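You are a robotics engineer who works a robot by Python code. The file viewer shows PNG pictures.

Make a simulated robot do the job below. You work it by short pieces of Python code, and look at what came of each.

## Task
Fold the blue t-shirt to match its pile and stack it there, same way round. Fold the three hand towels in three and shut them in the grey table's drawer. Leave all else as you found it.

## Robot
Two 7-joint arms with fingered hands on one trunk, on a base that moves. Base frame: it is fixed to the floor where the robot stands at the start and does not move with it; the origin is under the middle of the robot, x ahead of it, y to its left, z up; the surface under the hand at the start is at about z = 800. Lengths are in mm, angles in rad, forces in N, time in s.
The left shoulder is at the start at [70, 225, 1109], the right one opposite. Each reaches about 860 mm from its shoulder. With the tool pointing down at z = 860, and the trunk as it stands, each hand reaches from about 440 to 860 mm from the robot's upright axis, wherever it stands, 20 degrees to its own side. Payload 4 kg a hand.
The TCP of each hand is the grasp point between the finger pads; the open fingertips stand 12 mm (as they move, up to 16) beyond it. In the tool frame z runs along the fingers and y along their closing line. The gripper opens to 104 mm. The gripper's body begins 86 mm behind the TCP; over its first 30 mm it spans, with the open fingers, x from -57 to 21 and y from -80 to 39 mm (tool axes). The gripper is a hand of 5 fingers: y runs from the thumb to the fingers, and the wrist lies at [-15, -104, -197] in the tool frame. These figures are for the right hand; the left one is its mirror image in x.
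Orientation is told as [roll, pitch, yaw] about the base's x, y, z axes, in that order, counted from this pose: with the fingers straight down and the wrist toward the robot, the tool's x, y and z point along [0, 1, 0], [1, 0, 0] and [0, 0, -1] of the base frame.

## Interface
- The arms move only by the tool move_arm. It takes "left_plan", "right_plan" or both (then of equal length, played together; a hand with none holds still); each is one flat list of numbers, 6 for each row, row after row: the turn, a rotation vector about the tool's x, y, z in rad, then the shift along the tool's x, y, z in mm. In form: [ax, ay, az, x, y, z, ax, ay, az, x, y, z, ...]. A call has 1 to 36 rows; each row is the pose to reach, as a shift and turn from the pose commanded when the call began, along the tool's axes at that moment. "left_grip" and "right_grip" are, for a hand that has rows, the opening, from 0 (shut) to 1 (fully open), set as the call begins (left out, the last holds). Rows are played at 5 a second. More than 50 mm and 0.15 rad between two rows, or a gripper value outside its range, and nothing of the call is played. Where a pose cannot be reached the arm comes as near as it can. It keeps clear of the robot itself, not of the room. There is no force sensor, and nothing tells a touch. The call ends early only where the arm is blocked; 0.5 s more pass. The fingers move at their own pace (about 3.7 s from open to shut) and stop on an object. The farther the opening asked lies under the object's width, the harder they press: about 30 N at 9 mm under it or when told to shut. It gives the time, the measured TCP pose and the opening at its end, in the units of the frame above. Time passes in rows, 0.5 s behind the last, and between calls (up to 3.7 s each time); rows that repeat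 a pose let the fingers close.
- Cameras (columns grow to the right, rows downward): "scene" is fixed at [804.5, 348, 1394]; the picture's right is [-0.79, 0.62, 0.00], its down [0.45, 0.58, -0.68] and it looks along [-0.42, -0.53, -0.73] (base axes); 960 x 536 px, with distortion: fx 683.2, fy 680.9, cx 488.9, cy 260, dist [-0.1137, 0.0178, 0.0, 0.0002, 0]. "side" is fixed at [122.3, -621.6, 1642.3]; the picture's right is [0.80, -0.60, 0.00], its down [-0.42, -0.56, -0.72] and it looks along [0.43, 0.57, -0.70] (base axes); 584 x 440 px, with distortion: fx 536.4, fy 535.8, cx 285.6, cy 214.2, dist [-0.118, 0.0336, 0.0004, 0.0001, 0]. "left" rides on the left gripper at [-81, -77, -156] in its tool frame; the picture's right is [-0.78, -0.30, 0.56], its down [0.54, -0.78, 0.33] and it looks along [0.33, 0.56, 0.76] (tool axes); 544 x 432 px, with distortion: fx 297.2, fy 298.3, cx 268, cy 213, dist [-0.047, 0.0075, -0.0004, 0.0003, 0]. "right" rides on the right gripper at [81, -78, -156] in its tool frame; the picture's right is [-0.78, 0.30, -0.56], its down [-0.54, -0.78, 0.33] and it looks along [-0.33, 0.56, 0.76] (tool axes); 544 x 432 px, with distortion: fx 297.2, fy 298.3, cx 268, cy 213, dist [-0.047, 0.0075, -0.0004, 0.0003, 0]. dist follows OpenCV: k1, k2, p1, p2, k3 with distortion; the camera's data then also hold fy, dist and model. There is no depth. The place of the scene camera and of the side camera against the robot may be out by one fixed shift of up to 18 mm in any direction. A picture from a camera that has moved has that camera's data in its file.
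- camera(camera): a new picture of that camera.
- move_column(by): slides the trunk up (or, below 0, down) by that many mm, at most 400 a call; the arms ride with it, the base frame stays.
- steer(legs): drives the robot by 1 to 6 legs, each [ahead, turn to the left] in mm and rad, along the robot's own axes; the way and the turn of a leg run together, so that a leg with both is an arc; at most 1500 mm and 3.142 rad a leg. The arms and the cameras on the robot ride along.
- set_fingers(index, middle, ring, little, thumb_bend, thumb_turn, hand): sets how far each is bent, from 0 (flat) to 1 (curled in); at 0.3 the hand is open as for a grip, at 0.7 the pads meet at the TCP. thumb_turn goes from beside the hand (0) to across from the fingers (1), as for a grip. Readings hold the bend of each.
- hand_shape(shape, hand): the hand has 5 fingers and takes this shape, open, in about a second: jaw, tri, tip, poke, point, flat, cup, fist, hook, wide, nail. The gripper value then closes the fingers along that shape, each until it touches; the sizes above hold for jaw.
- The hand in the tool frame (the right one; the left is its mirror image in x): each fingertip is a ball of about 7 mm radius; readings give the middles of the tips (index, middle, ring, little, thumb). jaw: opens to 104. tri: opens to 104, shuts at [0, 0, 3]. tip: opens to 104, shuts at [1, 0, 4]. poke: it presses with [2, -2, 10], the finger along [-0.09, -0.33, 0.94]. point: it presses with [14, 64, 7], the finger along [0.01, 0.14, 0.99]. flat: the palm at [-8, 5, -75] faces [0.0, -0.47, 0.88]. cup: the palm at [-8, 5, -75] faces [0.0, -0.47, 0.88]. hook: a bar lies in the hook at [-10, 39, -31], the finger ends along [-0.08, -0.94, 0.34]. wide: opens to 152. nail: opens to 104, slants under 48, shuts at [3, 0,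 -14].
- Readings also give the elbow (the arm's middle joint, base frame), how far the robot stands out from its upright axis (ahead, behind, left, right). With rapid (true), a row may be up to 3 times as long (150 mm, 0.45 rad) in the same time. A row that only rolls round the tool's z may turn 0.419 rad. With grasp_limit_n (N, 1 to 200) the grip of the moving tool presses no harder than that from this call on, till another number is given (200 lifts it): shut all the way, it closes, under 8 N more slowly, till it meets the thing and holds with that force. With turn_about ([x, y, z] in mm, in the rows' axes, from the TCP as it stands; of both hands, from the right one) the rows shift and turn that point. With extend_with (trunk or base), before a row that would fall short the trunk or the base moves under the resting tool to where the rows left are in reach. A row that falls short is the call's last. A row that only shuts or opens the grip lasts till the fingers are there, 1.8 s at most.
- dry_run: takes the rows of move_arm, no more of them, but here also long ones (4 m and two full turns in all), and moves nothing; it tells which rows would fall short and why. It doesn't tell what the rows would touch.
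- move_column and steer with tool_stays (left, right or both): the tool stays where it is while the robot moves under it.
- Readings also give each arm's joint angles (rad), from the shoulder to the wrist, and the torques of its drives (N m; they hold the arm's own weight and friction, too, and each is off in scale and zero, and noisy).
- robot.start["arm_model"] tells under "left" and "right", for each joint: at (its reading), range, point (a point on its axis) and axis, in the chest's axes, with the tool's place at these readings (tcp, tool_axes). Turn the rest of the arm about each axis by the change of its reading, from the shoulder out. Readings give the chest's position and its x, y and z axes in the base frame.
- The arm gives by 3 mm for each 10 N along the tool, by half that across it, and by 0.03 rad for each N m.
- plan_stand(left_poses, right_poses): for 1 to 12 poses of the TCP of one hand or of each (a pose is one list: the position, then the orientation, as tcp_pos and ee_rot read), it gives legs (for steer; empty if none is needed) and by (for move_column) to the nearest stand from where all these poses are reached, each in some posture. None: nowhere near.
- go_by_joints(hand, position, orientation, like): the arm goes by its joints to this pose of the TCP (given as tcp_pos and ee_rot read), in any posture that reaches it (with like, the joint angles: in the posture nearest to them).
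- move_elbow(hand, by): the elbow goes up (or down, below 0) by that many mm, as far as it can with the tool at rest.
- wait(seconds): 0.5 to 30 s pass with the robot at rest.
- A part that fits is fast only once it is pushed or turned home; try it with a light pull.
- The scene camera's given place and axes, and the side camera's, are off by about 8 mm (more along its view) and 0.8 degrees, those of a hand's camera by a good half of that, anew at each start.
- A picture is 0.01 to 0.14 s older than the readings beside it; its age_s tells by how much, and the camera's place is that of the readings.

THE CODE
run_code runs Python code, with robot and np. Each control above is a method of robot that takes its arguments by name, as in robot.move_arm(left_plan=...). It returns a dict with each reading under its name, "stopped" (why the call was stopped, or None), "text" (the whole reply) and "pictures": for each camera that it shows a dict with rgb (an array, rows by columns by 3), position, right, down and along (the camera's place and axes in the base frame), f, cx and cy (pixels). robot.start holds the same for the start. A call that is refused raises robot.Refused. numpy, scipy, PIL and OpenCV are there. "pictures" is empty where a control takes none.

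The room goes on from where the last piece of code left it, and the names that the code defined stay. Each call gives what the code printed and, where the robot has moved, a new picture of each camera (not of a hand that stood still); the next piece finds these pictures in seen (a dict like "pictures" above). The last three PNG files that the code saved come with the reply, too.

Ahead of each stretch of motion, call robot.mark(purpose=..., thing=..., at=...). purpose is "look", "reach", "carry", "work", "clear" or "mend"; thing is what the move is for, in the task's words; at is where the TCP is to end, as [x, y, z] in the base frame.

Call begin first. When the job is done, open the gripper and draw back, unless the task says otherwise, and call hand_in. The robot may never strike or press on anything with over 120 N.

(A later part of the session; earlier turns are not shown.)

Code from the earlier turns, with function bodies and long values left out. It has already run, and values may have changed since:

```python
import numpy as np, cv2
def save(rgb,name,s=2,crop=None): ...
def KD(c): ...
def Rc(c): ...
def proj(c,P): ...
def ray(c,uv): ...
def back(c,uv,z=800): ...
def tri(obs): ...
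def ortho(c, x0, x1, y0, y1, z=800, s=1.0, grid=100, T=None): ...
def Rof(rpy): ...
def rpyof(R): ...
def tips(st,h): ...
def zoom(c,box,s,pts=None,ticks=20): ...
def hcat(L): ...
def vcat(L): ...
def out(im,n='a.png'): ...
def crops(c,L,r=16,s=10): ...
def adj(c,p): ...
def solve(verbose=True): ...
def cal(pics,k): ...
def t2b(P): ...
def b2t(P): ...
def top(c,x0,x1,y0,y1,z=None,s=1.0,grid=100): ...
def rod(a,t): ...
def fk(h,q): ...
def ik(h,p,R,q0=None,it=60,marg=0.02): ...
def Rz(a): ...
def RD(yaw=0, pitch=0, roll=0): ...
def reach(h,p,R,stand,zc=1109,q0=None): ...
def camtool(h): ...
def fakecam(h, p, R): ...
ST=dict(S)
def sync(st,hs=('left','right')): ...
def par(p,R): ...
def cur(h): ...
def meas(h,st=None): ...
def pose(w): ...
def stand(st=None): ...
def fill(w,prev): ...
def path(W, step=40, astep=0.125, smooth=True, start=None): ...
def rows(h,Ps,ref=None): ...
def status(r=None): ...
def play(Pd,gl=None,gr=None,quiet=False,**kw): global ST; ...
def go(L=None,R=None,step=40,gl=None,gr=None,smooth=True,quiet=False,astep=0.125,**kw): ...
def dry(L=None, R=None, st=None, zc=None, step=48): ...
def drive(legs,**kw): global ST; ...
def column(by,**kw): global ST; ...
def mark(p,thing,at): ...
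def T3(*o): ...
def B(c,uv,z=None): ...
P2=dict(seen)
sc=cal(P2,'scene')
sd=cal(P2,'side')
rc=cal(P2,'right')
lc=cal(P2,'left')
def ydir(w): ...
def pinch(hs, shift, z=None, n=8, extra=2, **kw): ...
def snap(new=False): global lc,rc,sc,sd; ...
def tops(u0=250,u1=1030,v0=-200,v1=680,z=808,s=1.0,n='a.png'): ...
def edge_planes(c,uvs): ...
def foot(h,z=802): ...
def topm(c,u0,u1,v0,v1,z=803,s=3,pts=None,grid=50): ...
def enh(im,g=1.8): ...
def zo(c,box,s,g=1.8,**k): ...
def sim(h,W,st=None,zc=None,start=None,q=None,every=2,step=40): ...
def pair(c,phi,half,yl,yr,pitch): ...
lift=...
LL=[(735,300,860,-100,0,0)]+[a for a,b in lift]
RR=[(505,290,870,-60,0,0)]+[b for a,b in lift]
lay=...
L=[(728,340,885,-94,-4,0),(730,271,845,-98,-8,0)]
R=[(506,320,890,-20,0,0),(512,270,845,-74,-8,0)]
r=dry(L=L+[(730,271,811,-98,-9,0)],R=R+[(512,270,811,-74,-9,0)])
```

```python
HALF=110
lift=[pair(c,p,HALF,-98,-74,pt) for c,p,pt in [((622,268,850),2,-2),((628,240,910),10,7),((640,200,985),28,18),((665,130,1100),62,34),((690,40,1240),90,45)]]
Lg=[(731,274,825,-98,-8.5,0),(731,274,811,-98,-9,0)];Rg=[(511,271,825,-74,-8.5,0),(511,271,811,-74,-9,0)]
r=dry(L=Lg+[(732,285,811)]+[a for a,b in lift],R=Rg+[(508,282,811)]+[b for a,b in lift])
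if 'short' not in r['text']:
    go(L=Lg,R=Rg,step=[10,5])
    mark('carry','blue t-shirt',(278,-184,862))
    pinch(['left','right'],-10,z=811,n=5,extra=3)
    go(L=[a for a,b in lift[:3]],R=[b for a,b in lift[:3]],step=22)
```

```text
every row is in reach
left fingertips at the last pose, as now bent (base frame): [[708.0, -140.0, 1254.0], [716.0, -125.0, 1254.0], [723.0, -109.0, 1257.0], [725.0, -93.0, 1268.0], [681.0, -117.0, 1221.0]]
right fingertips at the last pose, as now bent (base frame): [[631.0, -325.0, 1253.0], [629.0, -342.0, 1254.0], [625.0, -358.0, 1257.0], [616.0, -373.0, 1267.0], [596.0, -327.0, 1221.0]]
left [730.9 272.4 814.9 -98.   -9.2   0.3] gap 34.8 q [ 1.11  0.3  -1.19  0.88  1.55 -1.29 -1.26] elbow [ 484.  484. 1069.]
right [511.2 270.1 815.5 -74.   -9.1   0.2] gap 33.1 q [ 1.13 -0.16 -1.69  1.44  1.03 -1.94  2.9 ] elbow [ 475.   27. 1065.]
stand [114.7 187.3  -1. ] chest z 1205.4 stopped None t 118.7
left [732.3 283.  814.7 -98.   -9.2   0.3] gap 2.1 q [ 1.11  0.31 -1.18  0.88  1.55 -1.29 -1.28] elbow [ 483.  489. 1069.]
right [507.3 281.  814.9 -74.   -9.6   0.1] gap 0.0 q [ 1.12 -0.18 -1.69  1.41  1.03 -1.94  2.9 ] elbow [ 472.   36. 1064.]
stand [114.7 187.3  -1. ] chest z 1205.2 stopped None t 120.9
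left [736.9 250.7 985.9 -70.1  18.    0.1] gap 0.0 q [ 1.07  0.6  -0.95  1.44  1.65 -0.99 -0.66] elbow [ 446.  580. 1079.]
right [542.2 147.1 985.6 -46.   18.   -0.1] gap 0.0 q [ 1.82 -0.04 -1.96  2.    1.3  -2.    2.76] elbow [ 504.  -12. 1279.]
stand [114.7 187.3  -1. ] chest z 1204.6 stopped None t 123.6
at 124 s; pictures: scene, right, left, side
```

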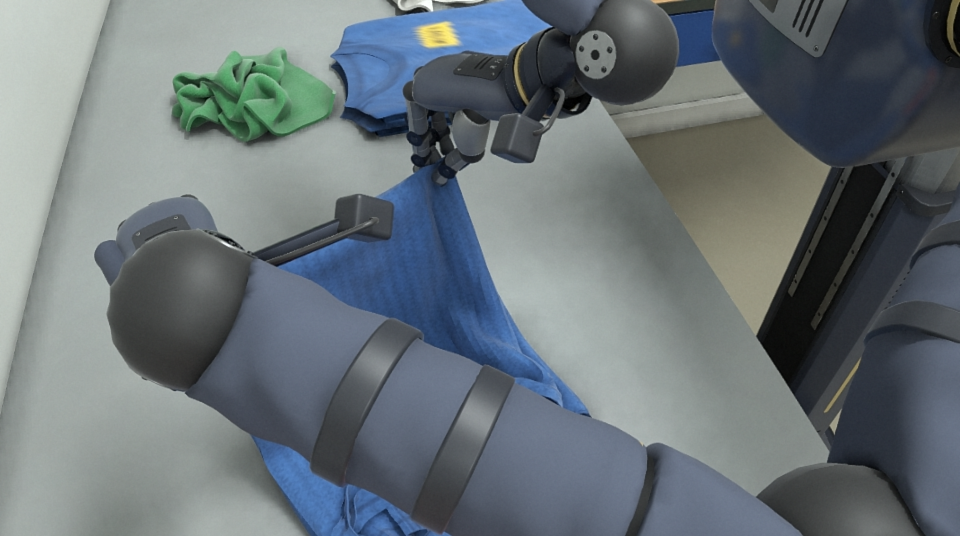

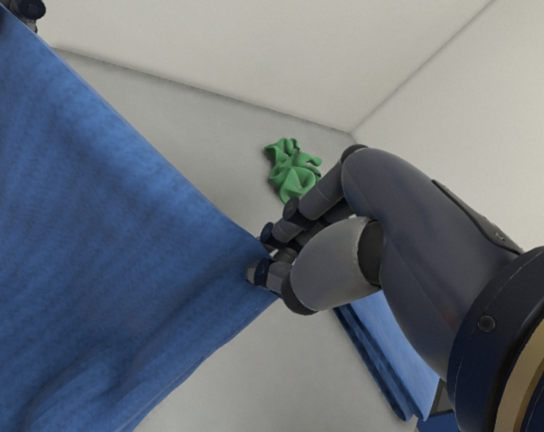

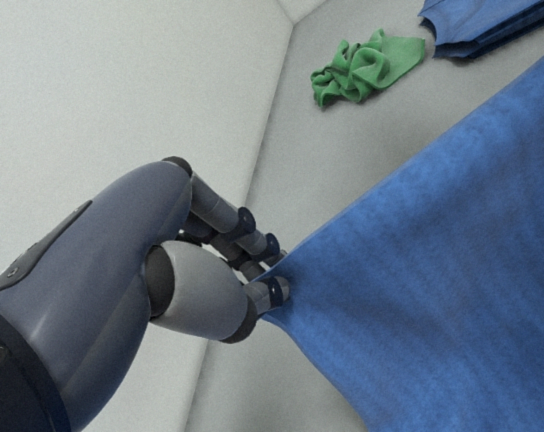

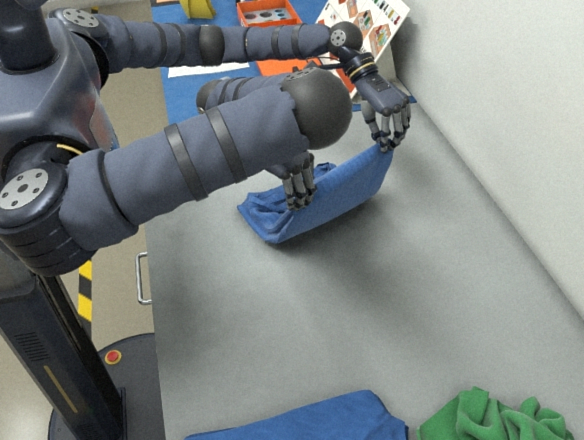

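```python
r=dry(L=[a for a,b in lift[3:]],R=[b for a,b in lift[3:]])
if 'short' not in r['text']:
    go(L=[a for a,b in lift[3:]],R=[b for a,b in lift[3:]],step=24)
```

```text
every row is in reach
left fingertips at the last pose, as now bent (base frame): [[696.0, -134.0, 1240.0], [706.0, -118.0, 1238.0], [710.0, -102.0, 1240.0], [710.0, -84.0, 1250.0], [687.0, -122.0, 1230.0]]
right fingertips at the last pose, as now bent (base frame): [[619.0, -323.0, 1240.0], [615.0, -340.0, 1238.0], [608.0, -356.0, 1240.0], [598.0, -371.0, 1249.0], [604.0, -324.0, 1229.0]]
left [ 689.6  149.  1240.4   -7.9   45.2   -0.2] gap 0.0 q [ 1.28  0.16 -0.95  2.02  0.04 -1.7   0.95] elbow [ 509.  443. 1122.]
right [ 689.8  -71.  1239.2   16.    45.    -0.1] gap 0.0 q [ 2.38  1.28 -2.13  2.16  0.68 -0.56  1.21] elbow [ 260. -351. 1277.]
stand [114.7 187.3  -1. ] chest z 1205.6 stopped None t 128.7
at 129 s; pictures: scene, right, left, side
```

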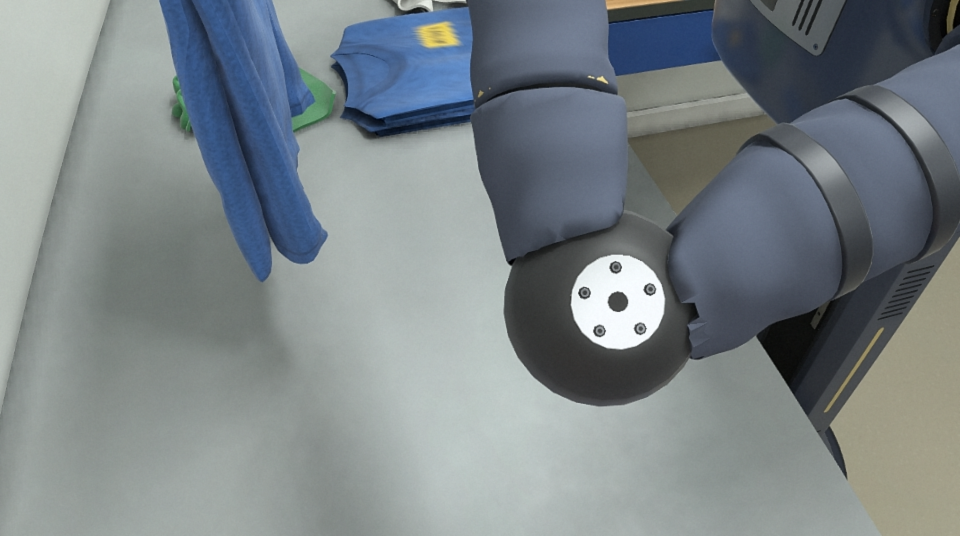

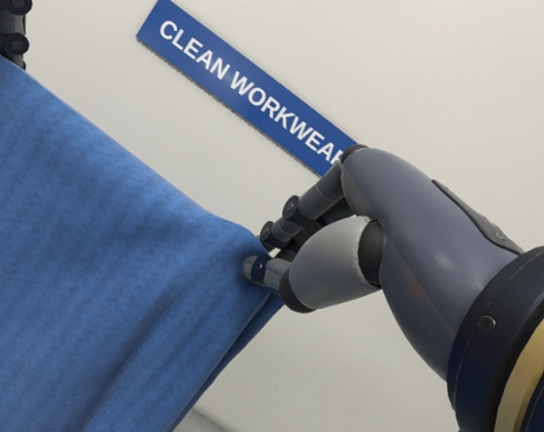

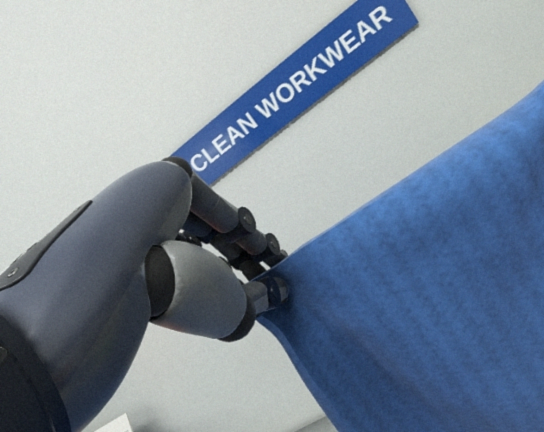

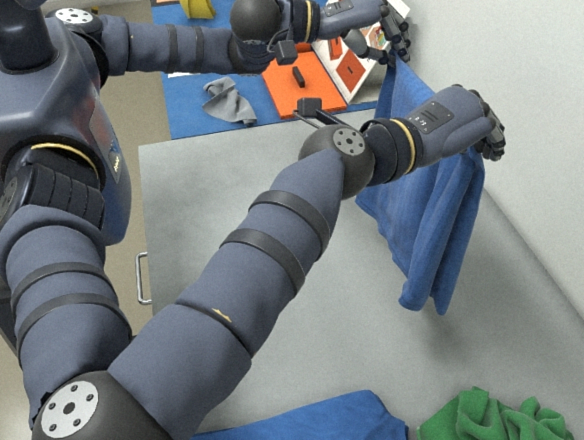

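```python
snap()
T3((sc,(262,280)),(sd,(360,200)));T3((sc,(305,262)),(sd,(360,200)))
print(B(sd,[(443,315),(410,311)],900),B(sc,[(262,280),(305,262),(312,103)],900))
c=fakecam('right',(512,269.6,845.3),RD(-74,-7.9,0.2))
c2=cal(P2,'scene')
for z in (760,800,830,860):
    e=back(c2,[(548,17),(700,0)],z); print(z,b2t(e).round().tolist(),proj(c,t2b([[235,b2t(e)[0,1],z],[170,b2t(e)[0,1],z]])).round().tolist())
out(zoom(c2,(520,0,960,160),4))
```

```text
[690.9 188.1 915.2] [21.5 21.5]
[667.7 176.6 923. ] [3.2 3.2]
[[713.2 -97.2 900. ]
 [663.7 -75.2 900. ]] [[ 716.   164.8  900. ]
 [ 673.9  152.7  900. ]
 [ 644.4 -117.1  900. ]]
760 [[203.0, -493.0, 760.0], [-109.0, -483.0, 760.0]] [[495.0, 117.0], [507.0, 137.0]]
800 [[230.0, -421.0, 800.0], [-62.0, -411.0, 800.0]] [[510.0, 123.0], [524.0, 146.0]]
830 [[249.0, -367.0, 830.0], [-27.0, -358.0, 830.0]] [[524.0, 129.0], [538.0, 153.0]]
860 [[269.0, -312.0, 860.0], [7.0, -304.0, 860.0]] [[540.0, 136.0], [555.0, 162.0]]
at 129 s; pictures: a.png
```

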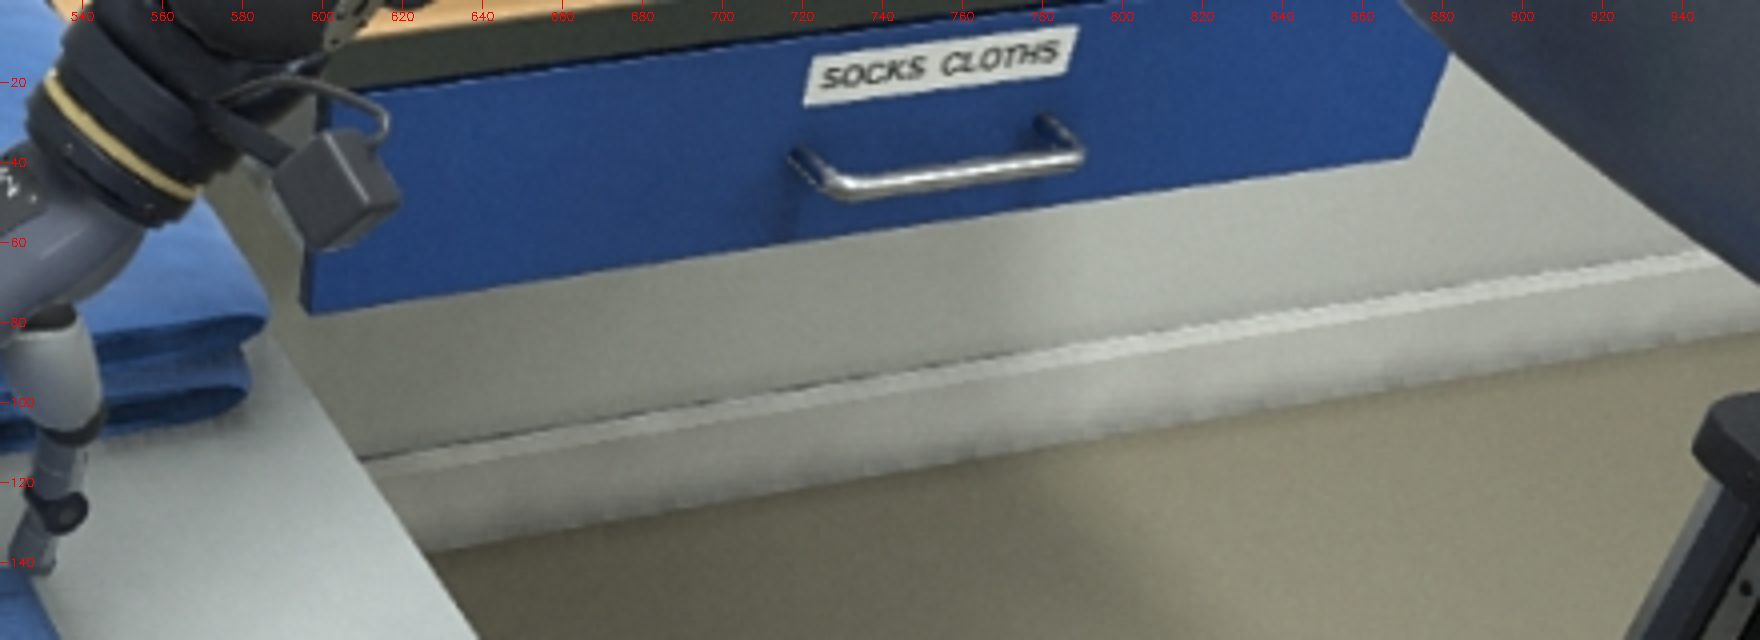

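```python
def predict(legs,s=None):
    u,v,a=stand() if s is None else s; a=np.radians(a)
    for d,t in legs:
        ch=d if abs(t)<1e-6 else d*np.sin(t/2)/(t/2); u+=ch*np.cos(a+t/2); v+=ch*np.sin(a+t/2); a+=t
    return np.round([u,v,np.degrees(a)],1)
legs=[[-110,np.radians(58)],[-245,0],[-25,np.radians(-60)]]
print(predict(legs))
drive(legs)
```

```text
[-133.3  -78.3   -3. ]
left [ 438.7 -140.6 1240.   -10.5   45.     0. ] gap 0.0 q [ 1.28  0.16 -0.94  2.02  0.04 -1.7   0.94] elbow [ 272.  161. 1121.]
right [ 428.8 -360.6 1239.5   13.5   44.9   -0.1] gap 0.0 q [ 2.38  1.28 -2.13  2.15  0.69 -0.56  1.2 ] elbow [ -13. -621. 1278.]
stand [-130.7  -76.1   -3.8] chest z 1205.6 stopped None t 137.4
at 138 s; pictures: scene, right, left, side
```

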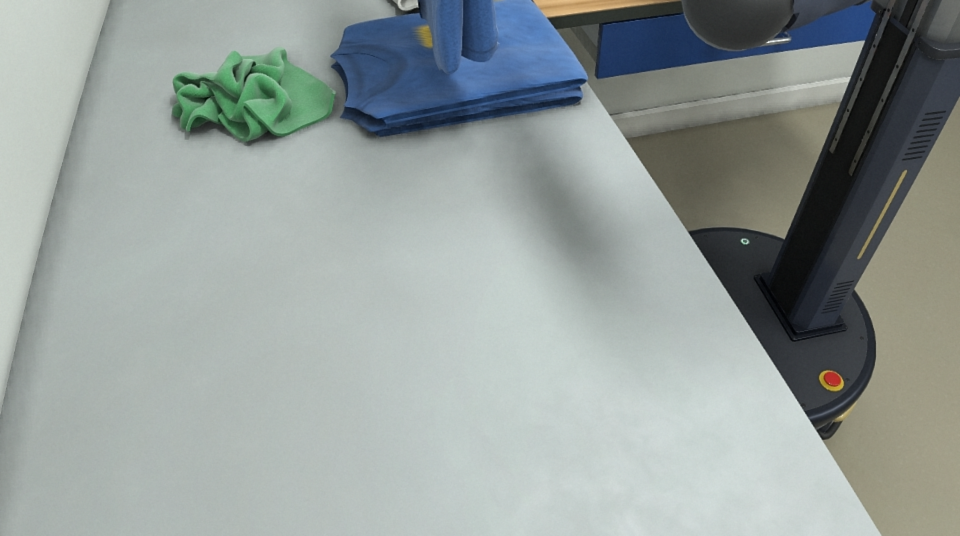

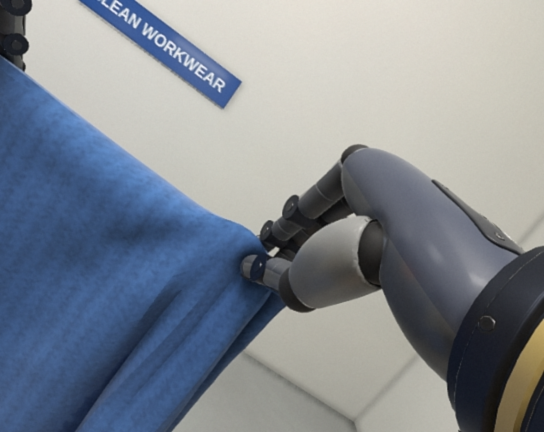

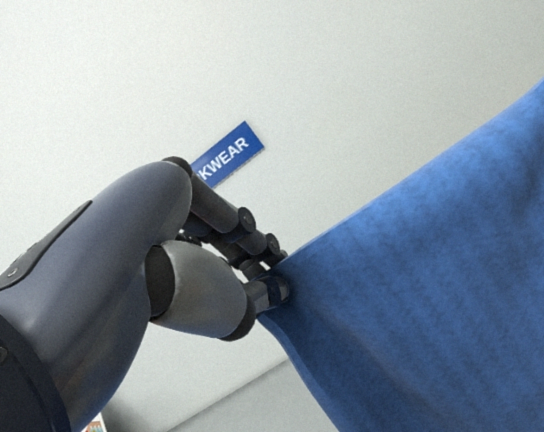

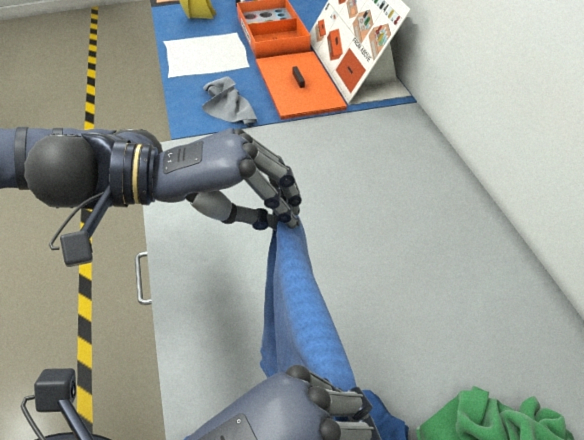

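```python
lay=[pair(c,90,HALF,-98,-74,pt) for c,pt in [((560,-288,1240),45),((632,-295,1226),46),((622,-295,1192),46),((560,-295,1140),45),((450,-295,1035),42),((330,-295,915),40),((284,-295,868),40)]]
r=dry(L=[a for a,b in lay],R=[b for a,b in lay])
if 'short' not in r['text']:
    go(L=[a for a,b in lay[:5]],R=[b for a,b in lay[:5]],step=[30,22,14,18,22])
```

```text
every row is in reach
left fingertips at the last pose, as now bent (base frame): [[194.0, -288.0, 867.0], [204.0, -272.0, 866.0], [207.0, -256.0, 868.0], [208.0, -239.0, 879.0], [186.0, -275.0, 858.0]]
right fingertips at the last pose, as now bent (base frame): [[117.0, -477.0, 868.0], [109.0, -493.0, 865.0], [105.0, -510.0, 868.0], [96.0, -525.0, 878.0], [103.0, -474.0, 859.0]]
left [ 449.4 -184.3 1035.2   -7.7   42.1   -0.3] gap 0.0 q [ 0.91  0.13 -1.21  1.85 -0.36 -1.48  1.18] elbow [ 219.  152. 1009.]
right [ 449.8 -404.3 1035.5   15.9   42.2    0. ] gap 0.0 q [ 1.02  1.34 -1.25  1.99 -0.05 -0.3   1.47] elbow [ -15. -627. 1162.]
stand [-130.7  -76.1   -3.8] chest z 1205.4 stopped None t 143.4
at 144 s; pictures: scene, right, left, side
```

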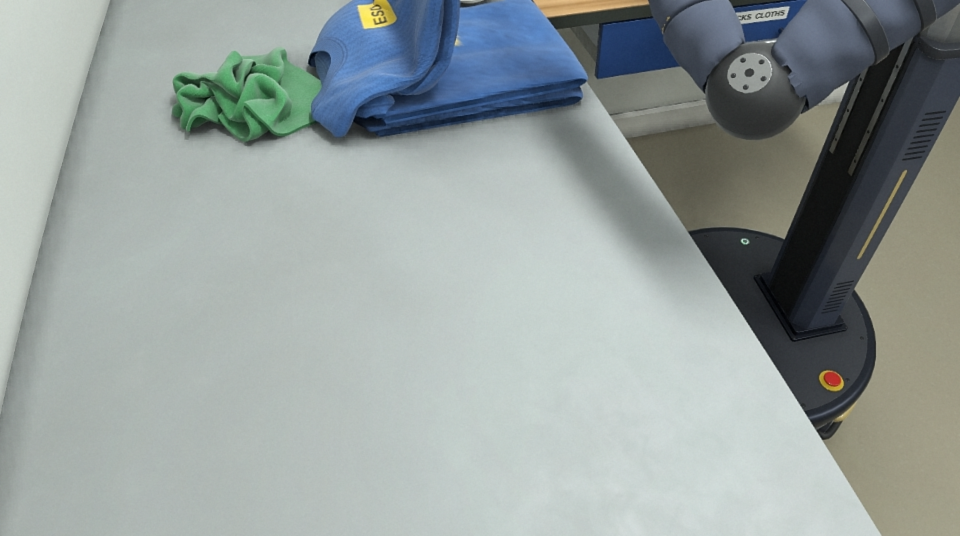

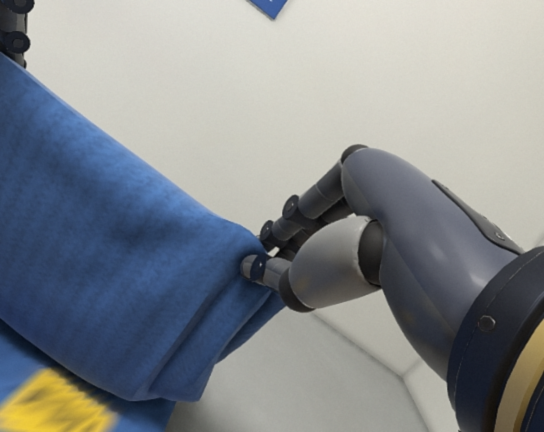

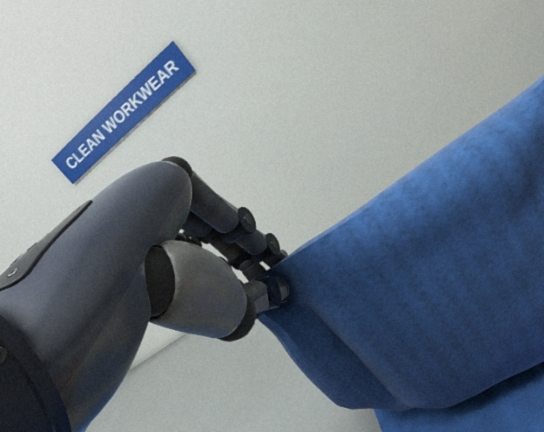

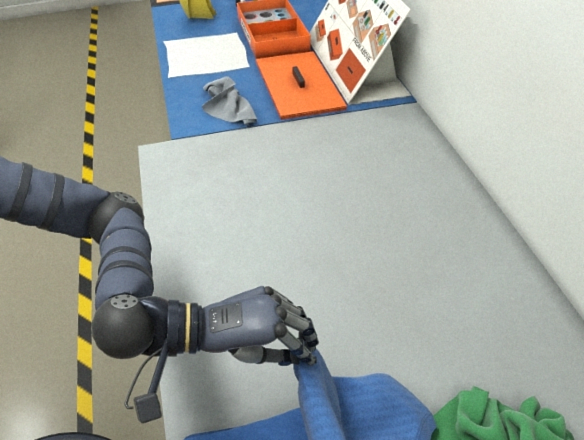

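```python
snap()
T3((sc,(341,137)),(sd,(398,376)))
out(hcat([zoom(sc,(280,0,500,150),4.5),zoom(sd,(280,340,480,440),4.5)]),'b.png')
tops(200,750,-550,-50,z=835,s=1.7)
```

```text
[ 621.8 -144.3  822.9] [3.8 3.8]
at 144 s; pictures: b.png, a.png
```

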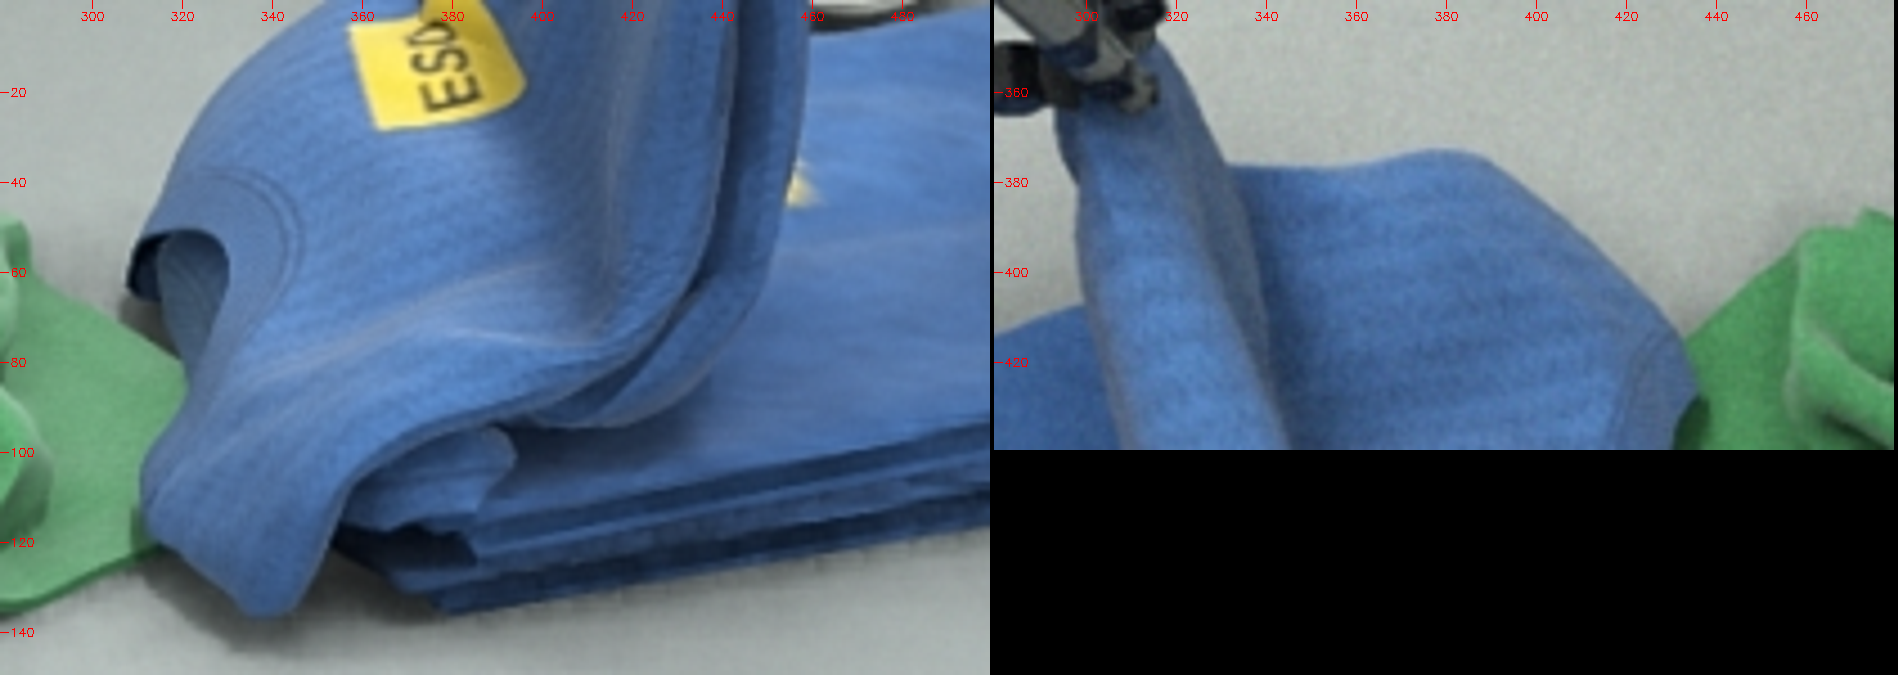

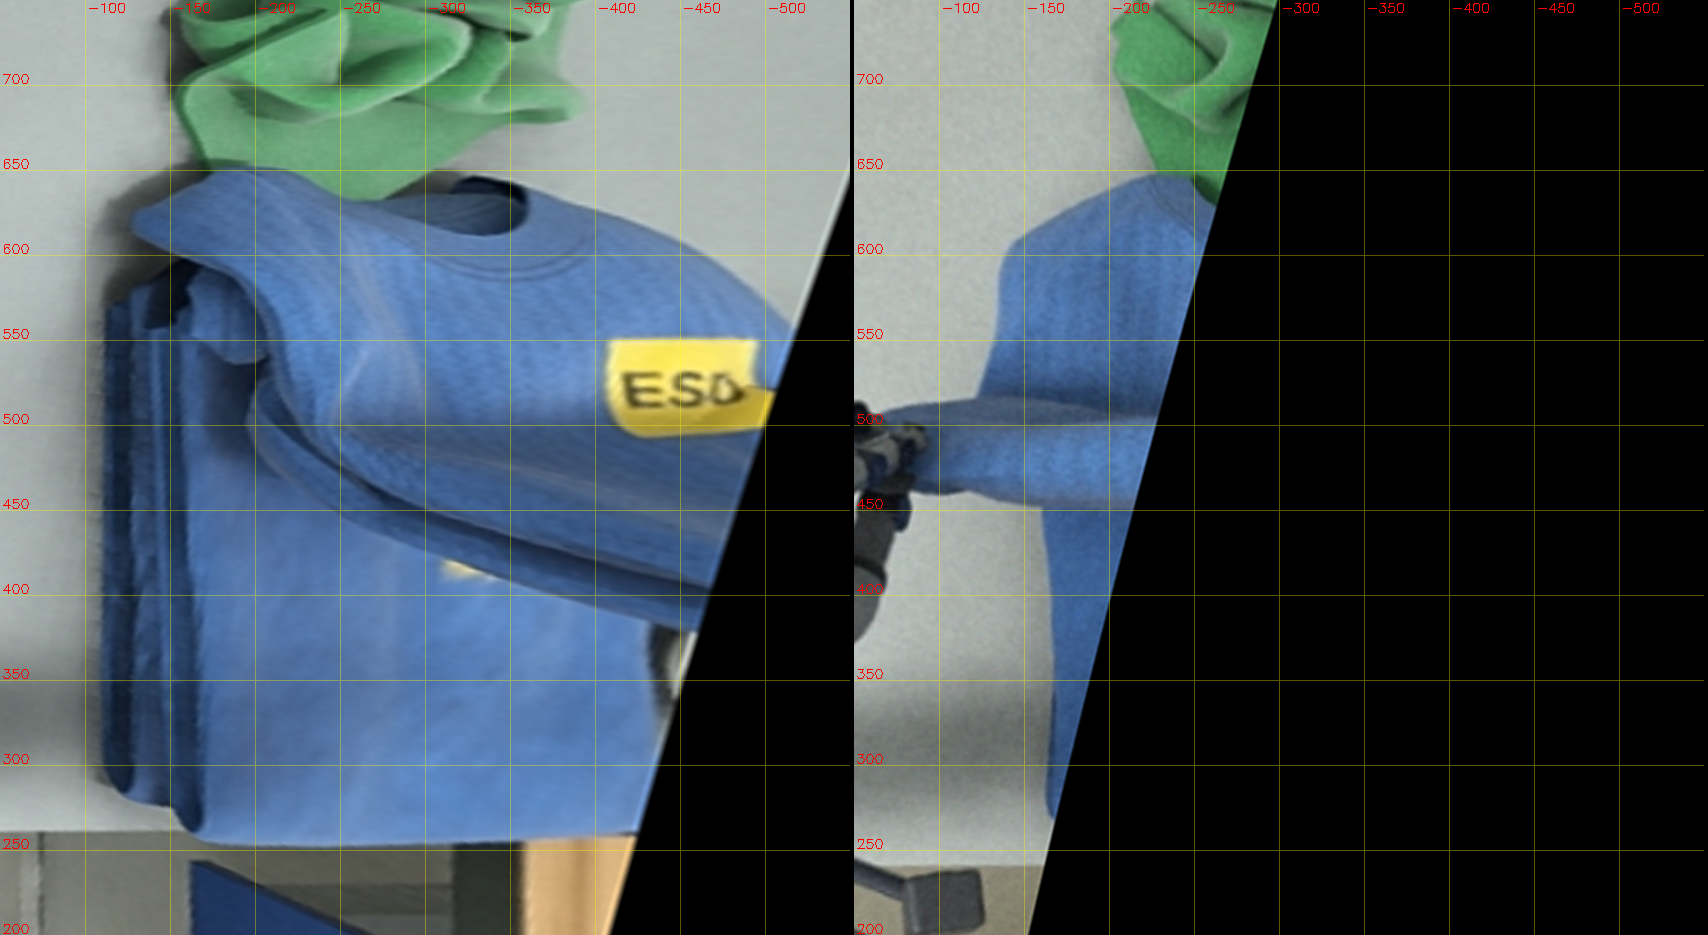

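```python
lay=[pair(c,90,HALF+2,-98,-74,pt) for c,pt in [((385,-297,1025),42),((335,-298,992),42)]]
go(L=[a for a,b in lay],R=[b for a,b in lay],step=16)
snap(True); tops(200,750,-550,-50,z=850,s=1.7)
```

```text
left [ 334.7 -185.7  992.4   -7.7   42.2   -0.3] gap 0.0 q [ 0.75  0.11 -1.41  2.07 -0.6  -1.72  1.22] elbow [181. 147. 966.]
right [ 334.7 -408.9  992.4   16.    42.3   -0.1] gap 0.0 q [ 0.66  1.63 -1.23  2.26 -0.91 -0.45  2.25] elbow [ -92. -635. 1210.]
stand [-130.7  -76.1   -3.8] chest z 1205.8 stopped None t 146.6
at 149 s; pictures: scene, right, left, side, a.png
```

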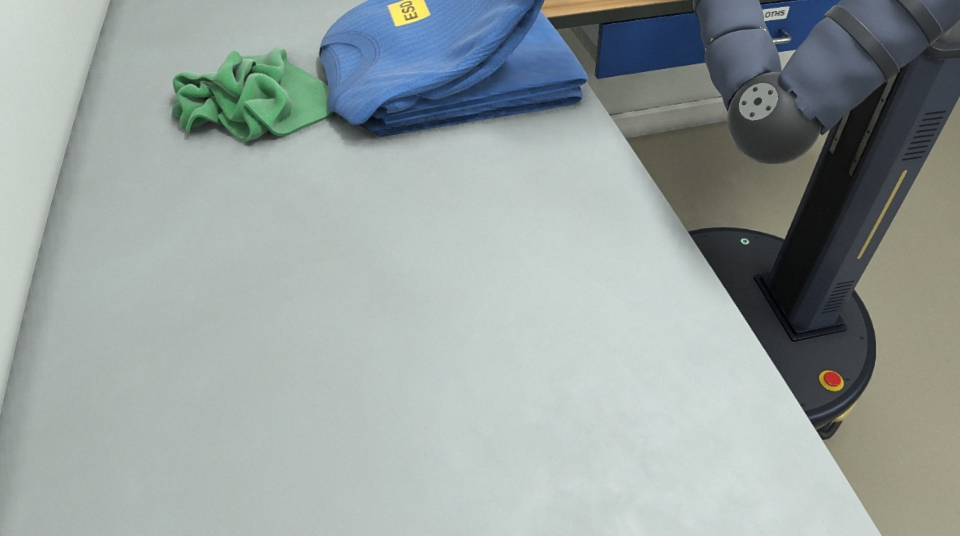

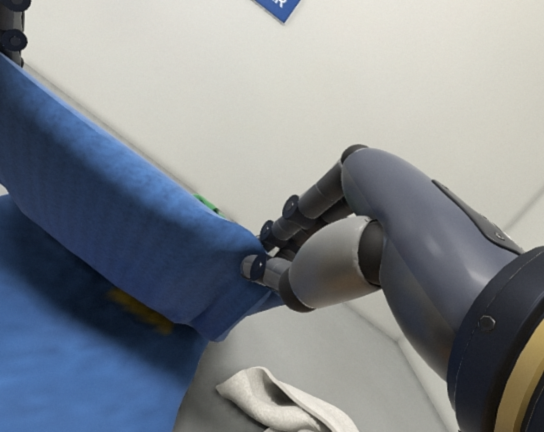

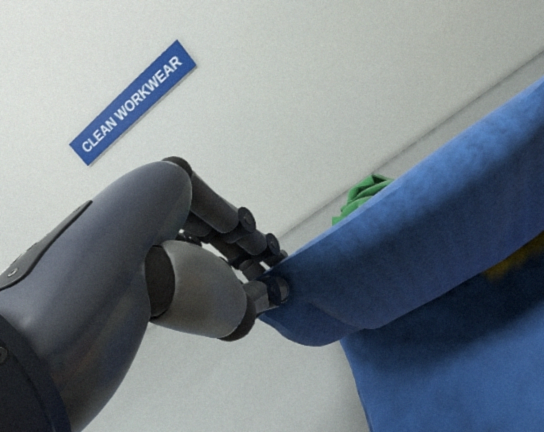

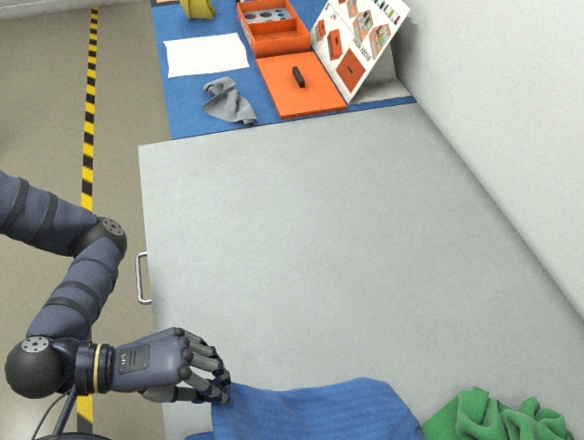

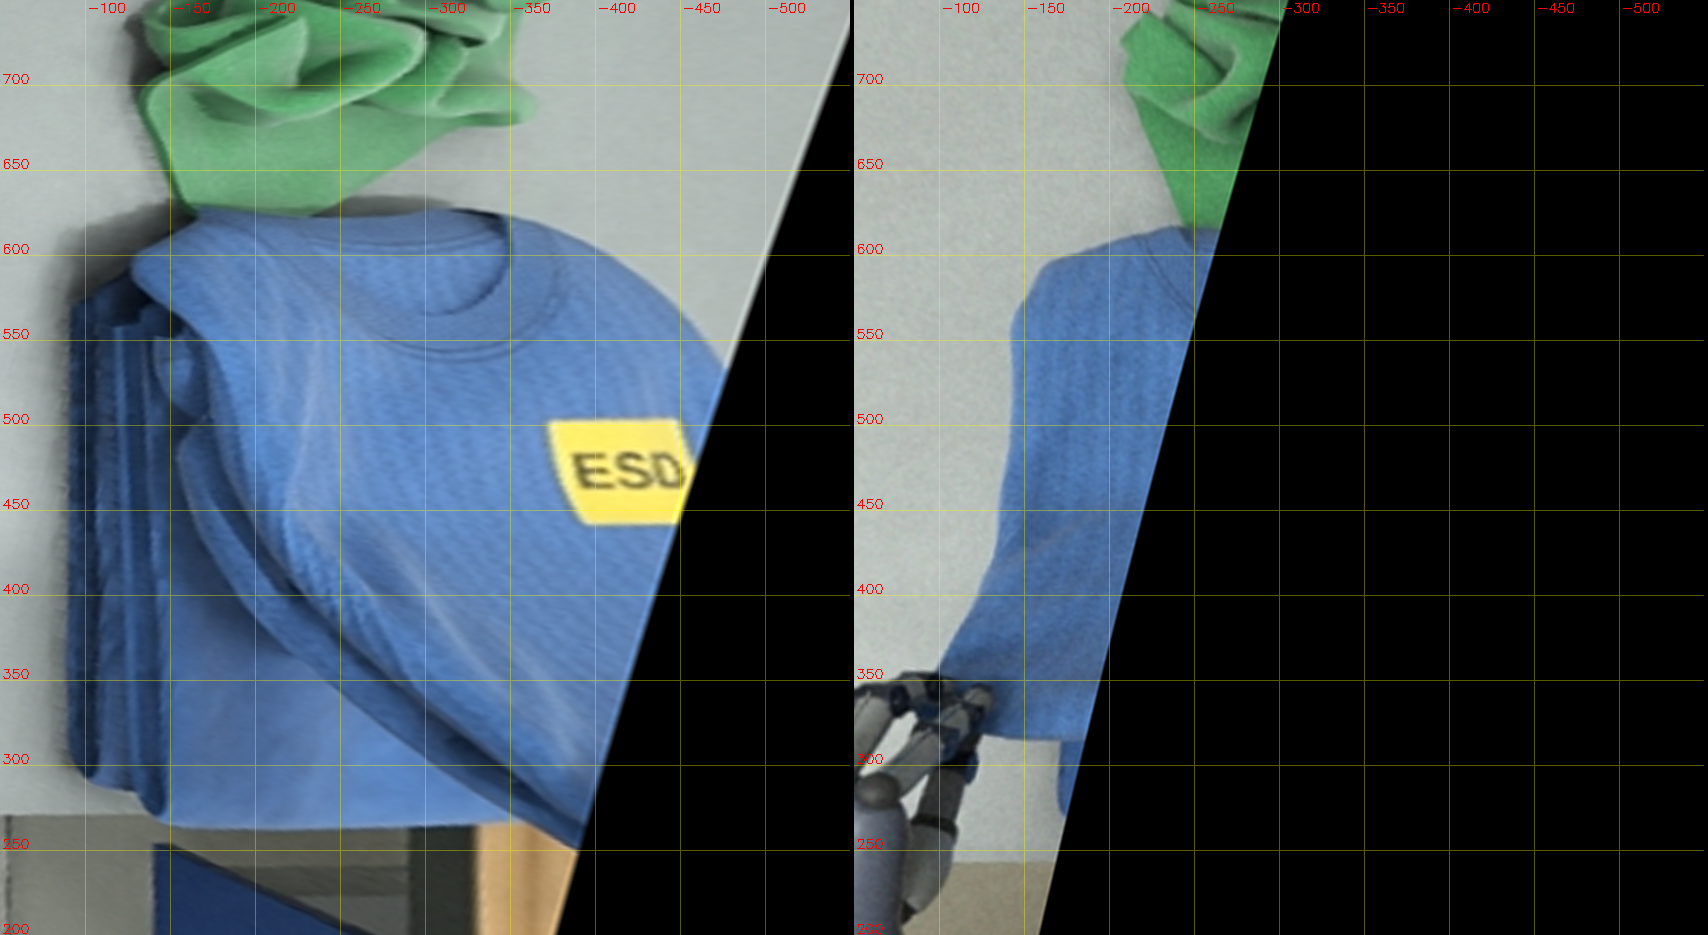

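```python
lay=[pair(c,90,HALF+2,-98,-74,pt) for c,pt in [((300,-298,945),42),((278,-298,895),42),((276,-298,866),42)]]
r=dry(L=[a for a,b in lay],R=[b for a,b in lay])
if 'short' not in r['text']:
    go(L=[a for a,b in lay],R=[b for a,b in lay],step=15)
    snap(True); tops(200,750,-550,-50,z=855,s=1.7)
```

```text
every row is in reach
left fingertips at the last pose, as now bent (base frame): [[186.0, -286.0, 865.0], [196.0, -270.0, 864.0], [199.0, -254.0, 866.0], [200.0, -237.0, 876.0], [178.0, -273.0, 856.0]]
right fingertips at the last pose, as now bent (base frame): [[107.0, -478.0, 867.0], [100.0, -494.0, 863.0], [96.0, -511.0, 866.0], [87.0, -526.0, 876.0], [94.0, -476.0, 857.0]]
left [ 275.3 -186.   866.2   -7.7   42.1   -0.3] gap 0.0 q [ 0.56  0.15 -1.65  1.9  -0.84 -1.68  1.48] elbow [129. 162. 926.]
right [ 276.3 -409.9  866.4   16.    42.2    0.1] gap 0.0 q [ 0.45  1.49 -1.45  2.1  -1.43 -0.75  2.54] elbow [ -76. -633. 1166.]
stand [-130.7  -76.1   -3.8] chest z 1205.3 stopped None t 156.6
at 157 s; pictures: scene, right, left, side, a.png
```

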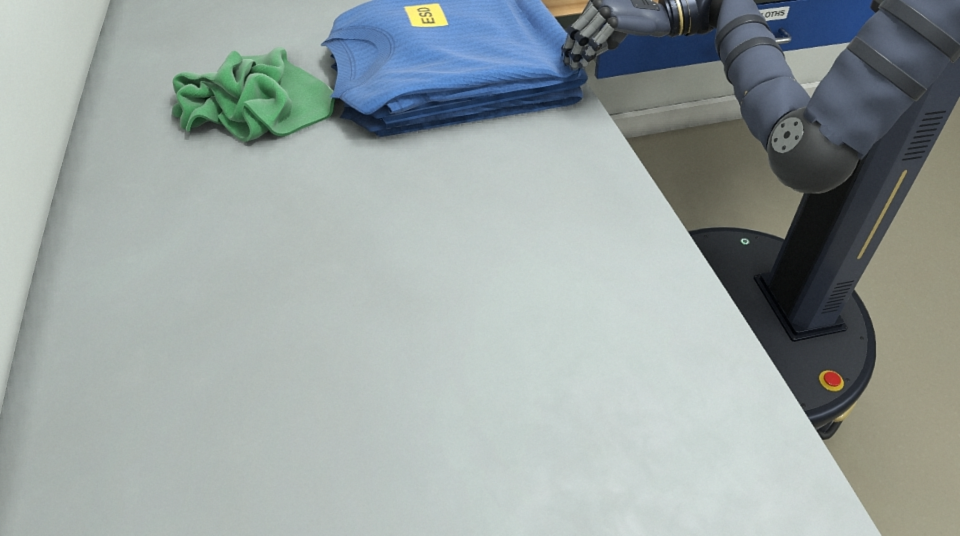

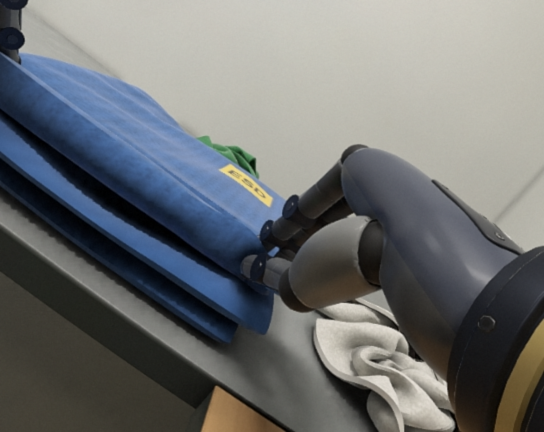

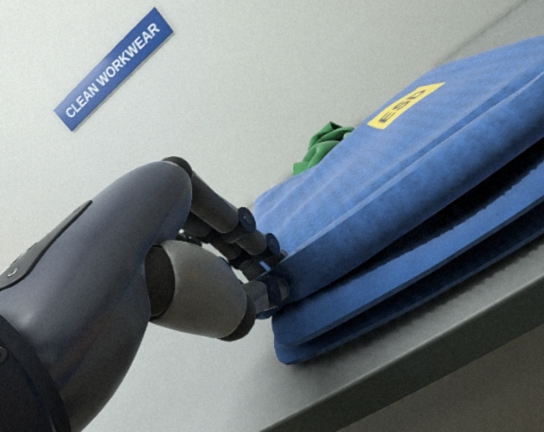

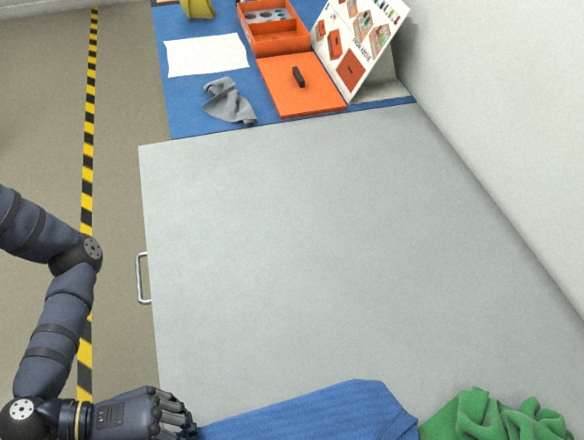

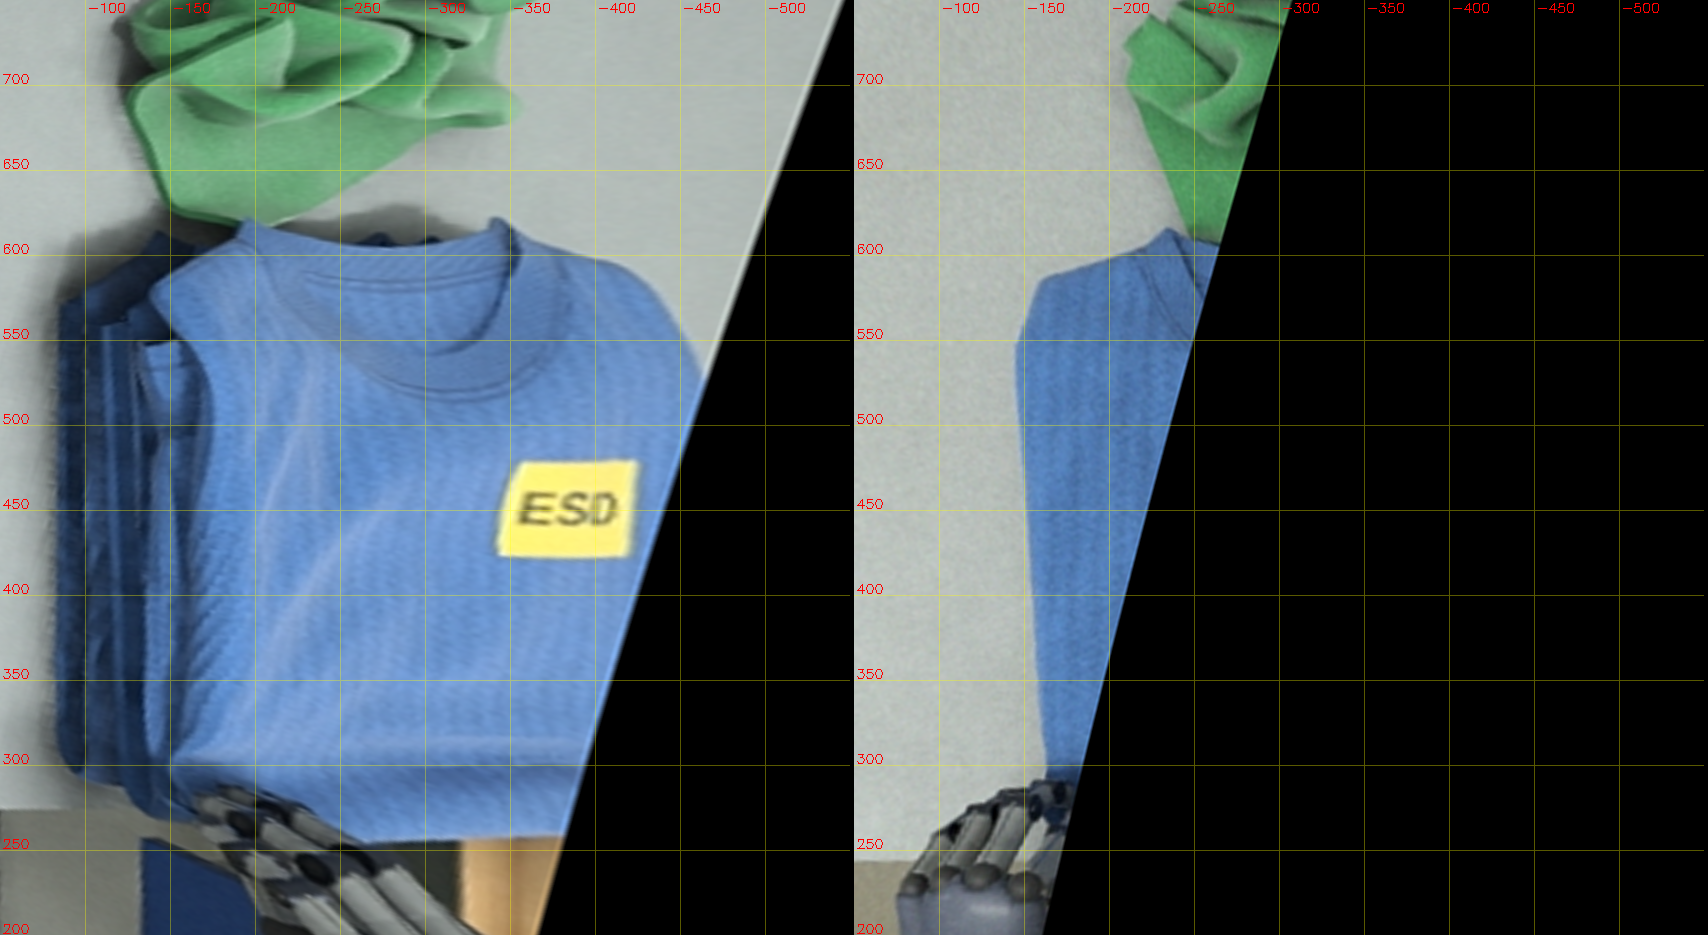

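```python
a,b=pair((272,-298,863),90,HALF+2,-98,-74,42)
go(L=[a],R=[b],step=6,quiet=True)
L=[(271,-186,863),(262,-186,866),(240,-180,890,-8,38),(290,-130,1010,-20,18),(340,-110,1060,-28,12)]
R=[(271,-410,863),(262,-410,866),(240,-412,890,14,38),(300,-440,1020,-15,22),(350,-460,1090,-38,15)]
r=dry(L=L,R=R)
if 'short' not in r['text']:
    mark('clear','blue t-shirt',L[-1])
    go(L=L[:2],R=R[:2],step=[0.4,4],gl=0.36,gr=0.36,quiet=True)
    go(L=L[2:],R=R[2:],step=[16,35,35])
```

```text
right hand would fall short: row 4 (row 4: joint 4 at its end (1 is at the shoulder); short by 47.0 mm and 0.175 rad; another posture of the arm reaches the last pose; with extend_with the robot looks for a place from which the rows are in reach)
left fingertips at the last pose, as now bent (base frame): [[270.0, -239.0, 1056.0], [284.0, -227.0, 1055.0], [294.0, -214.0, 1059.0], [305.0, -203.0, 1072.0], [266.0, -222.0, 1055.0]]
right fingertips at the last pose, as now bent (base frame): [[158.0, -561.0, 1087.0], [140.0, -564.0, 1086.0], [125.0, -572.0, 1090.0], [110.0, -578.0, 1102.0], [150.0, -546.0, 1085.0]]
at 157 s; pictures: scene, right, side
```

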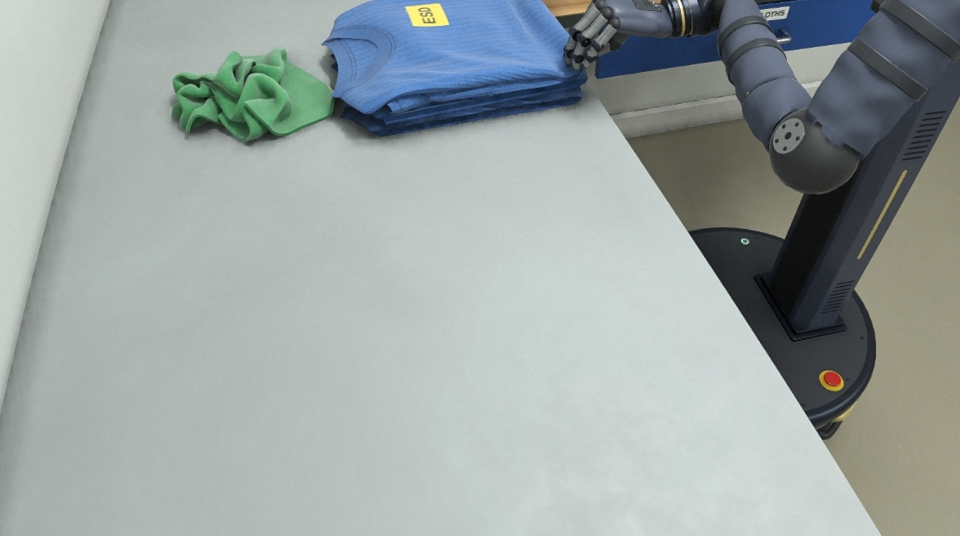

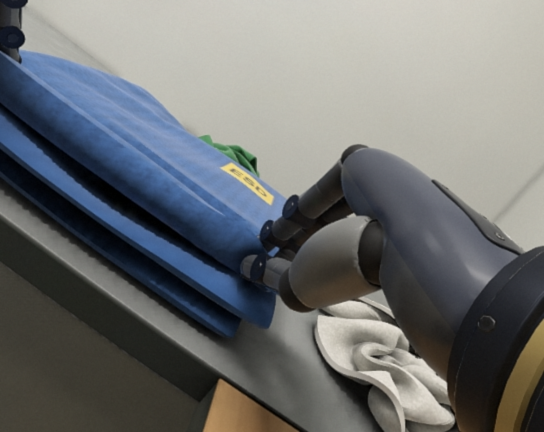

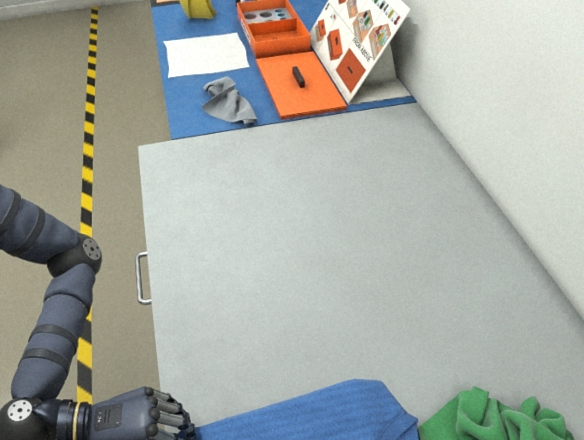

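```python
def ok(L=None,R=None,step=45,**k):
    W={h:w for h,w in (('left',L),('right',R)) if w is not None}
    Pd=path(W,step); N=len(next(iter(Pd.values()))); idx=np.unique(np.linspace(0,N-1,min(N,36)).round().astype(int))
    s0=stand(); z0=ST['chest position'][2]; st=np.array(k.get('st',s0),float); zc=k.get('zc',z0); a={}
    for h in Pd:
        o=[np.r_[Rz(np.radians(s0[2]-st[2]))@(w[:3]-[st[0],st[1],zc])+[s0[0],s0[1],z0],w[3]+s0[2]-st[2],w[4:]] for w in Pd[h][idx]]
        a[h+'_plan']=rows(h,o)
    t=robot.dry_run(**a)['text']; good='short' not in t
    if not good or k.get('v'): print('dry:',len(idx),'rows;',' | '.join(x[:260] for x in t.split('\n') if 'fingertips' not in x and 'pictures' not in x))
    return good
for R in ([(262,-410,866),(250,-414,892,14,38),(340,-460,990,8,25),(400,-500,1070,-25,15)],[(262,-410,866),(250,-414,892,14,38),(350,-470,990,0,25),(420,-520,1090,-40,18)],[(262,-410,866),(250,-414,892,14,38),(350,-440,990,10,20),(420,-470,1090,-35,12)]):
    print(ok(R=R))
```

```text
True
True
True
at 157 s; pictures: scene, side
```

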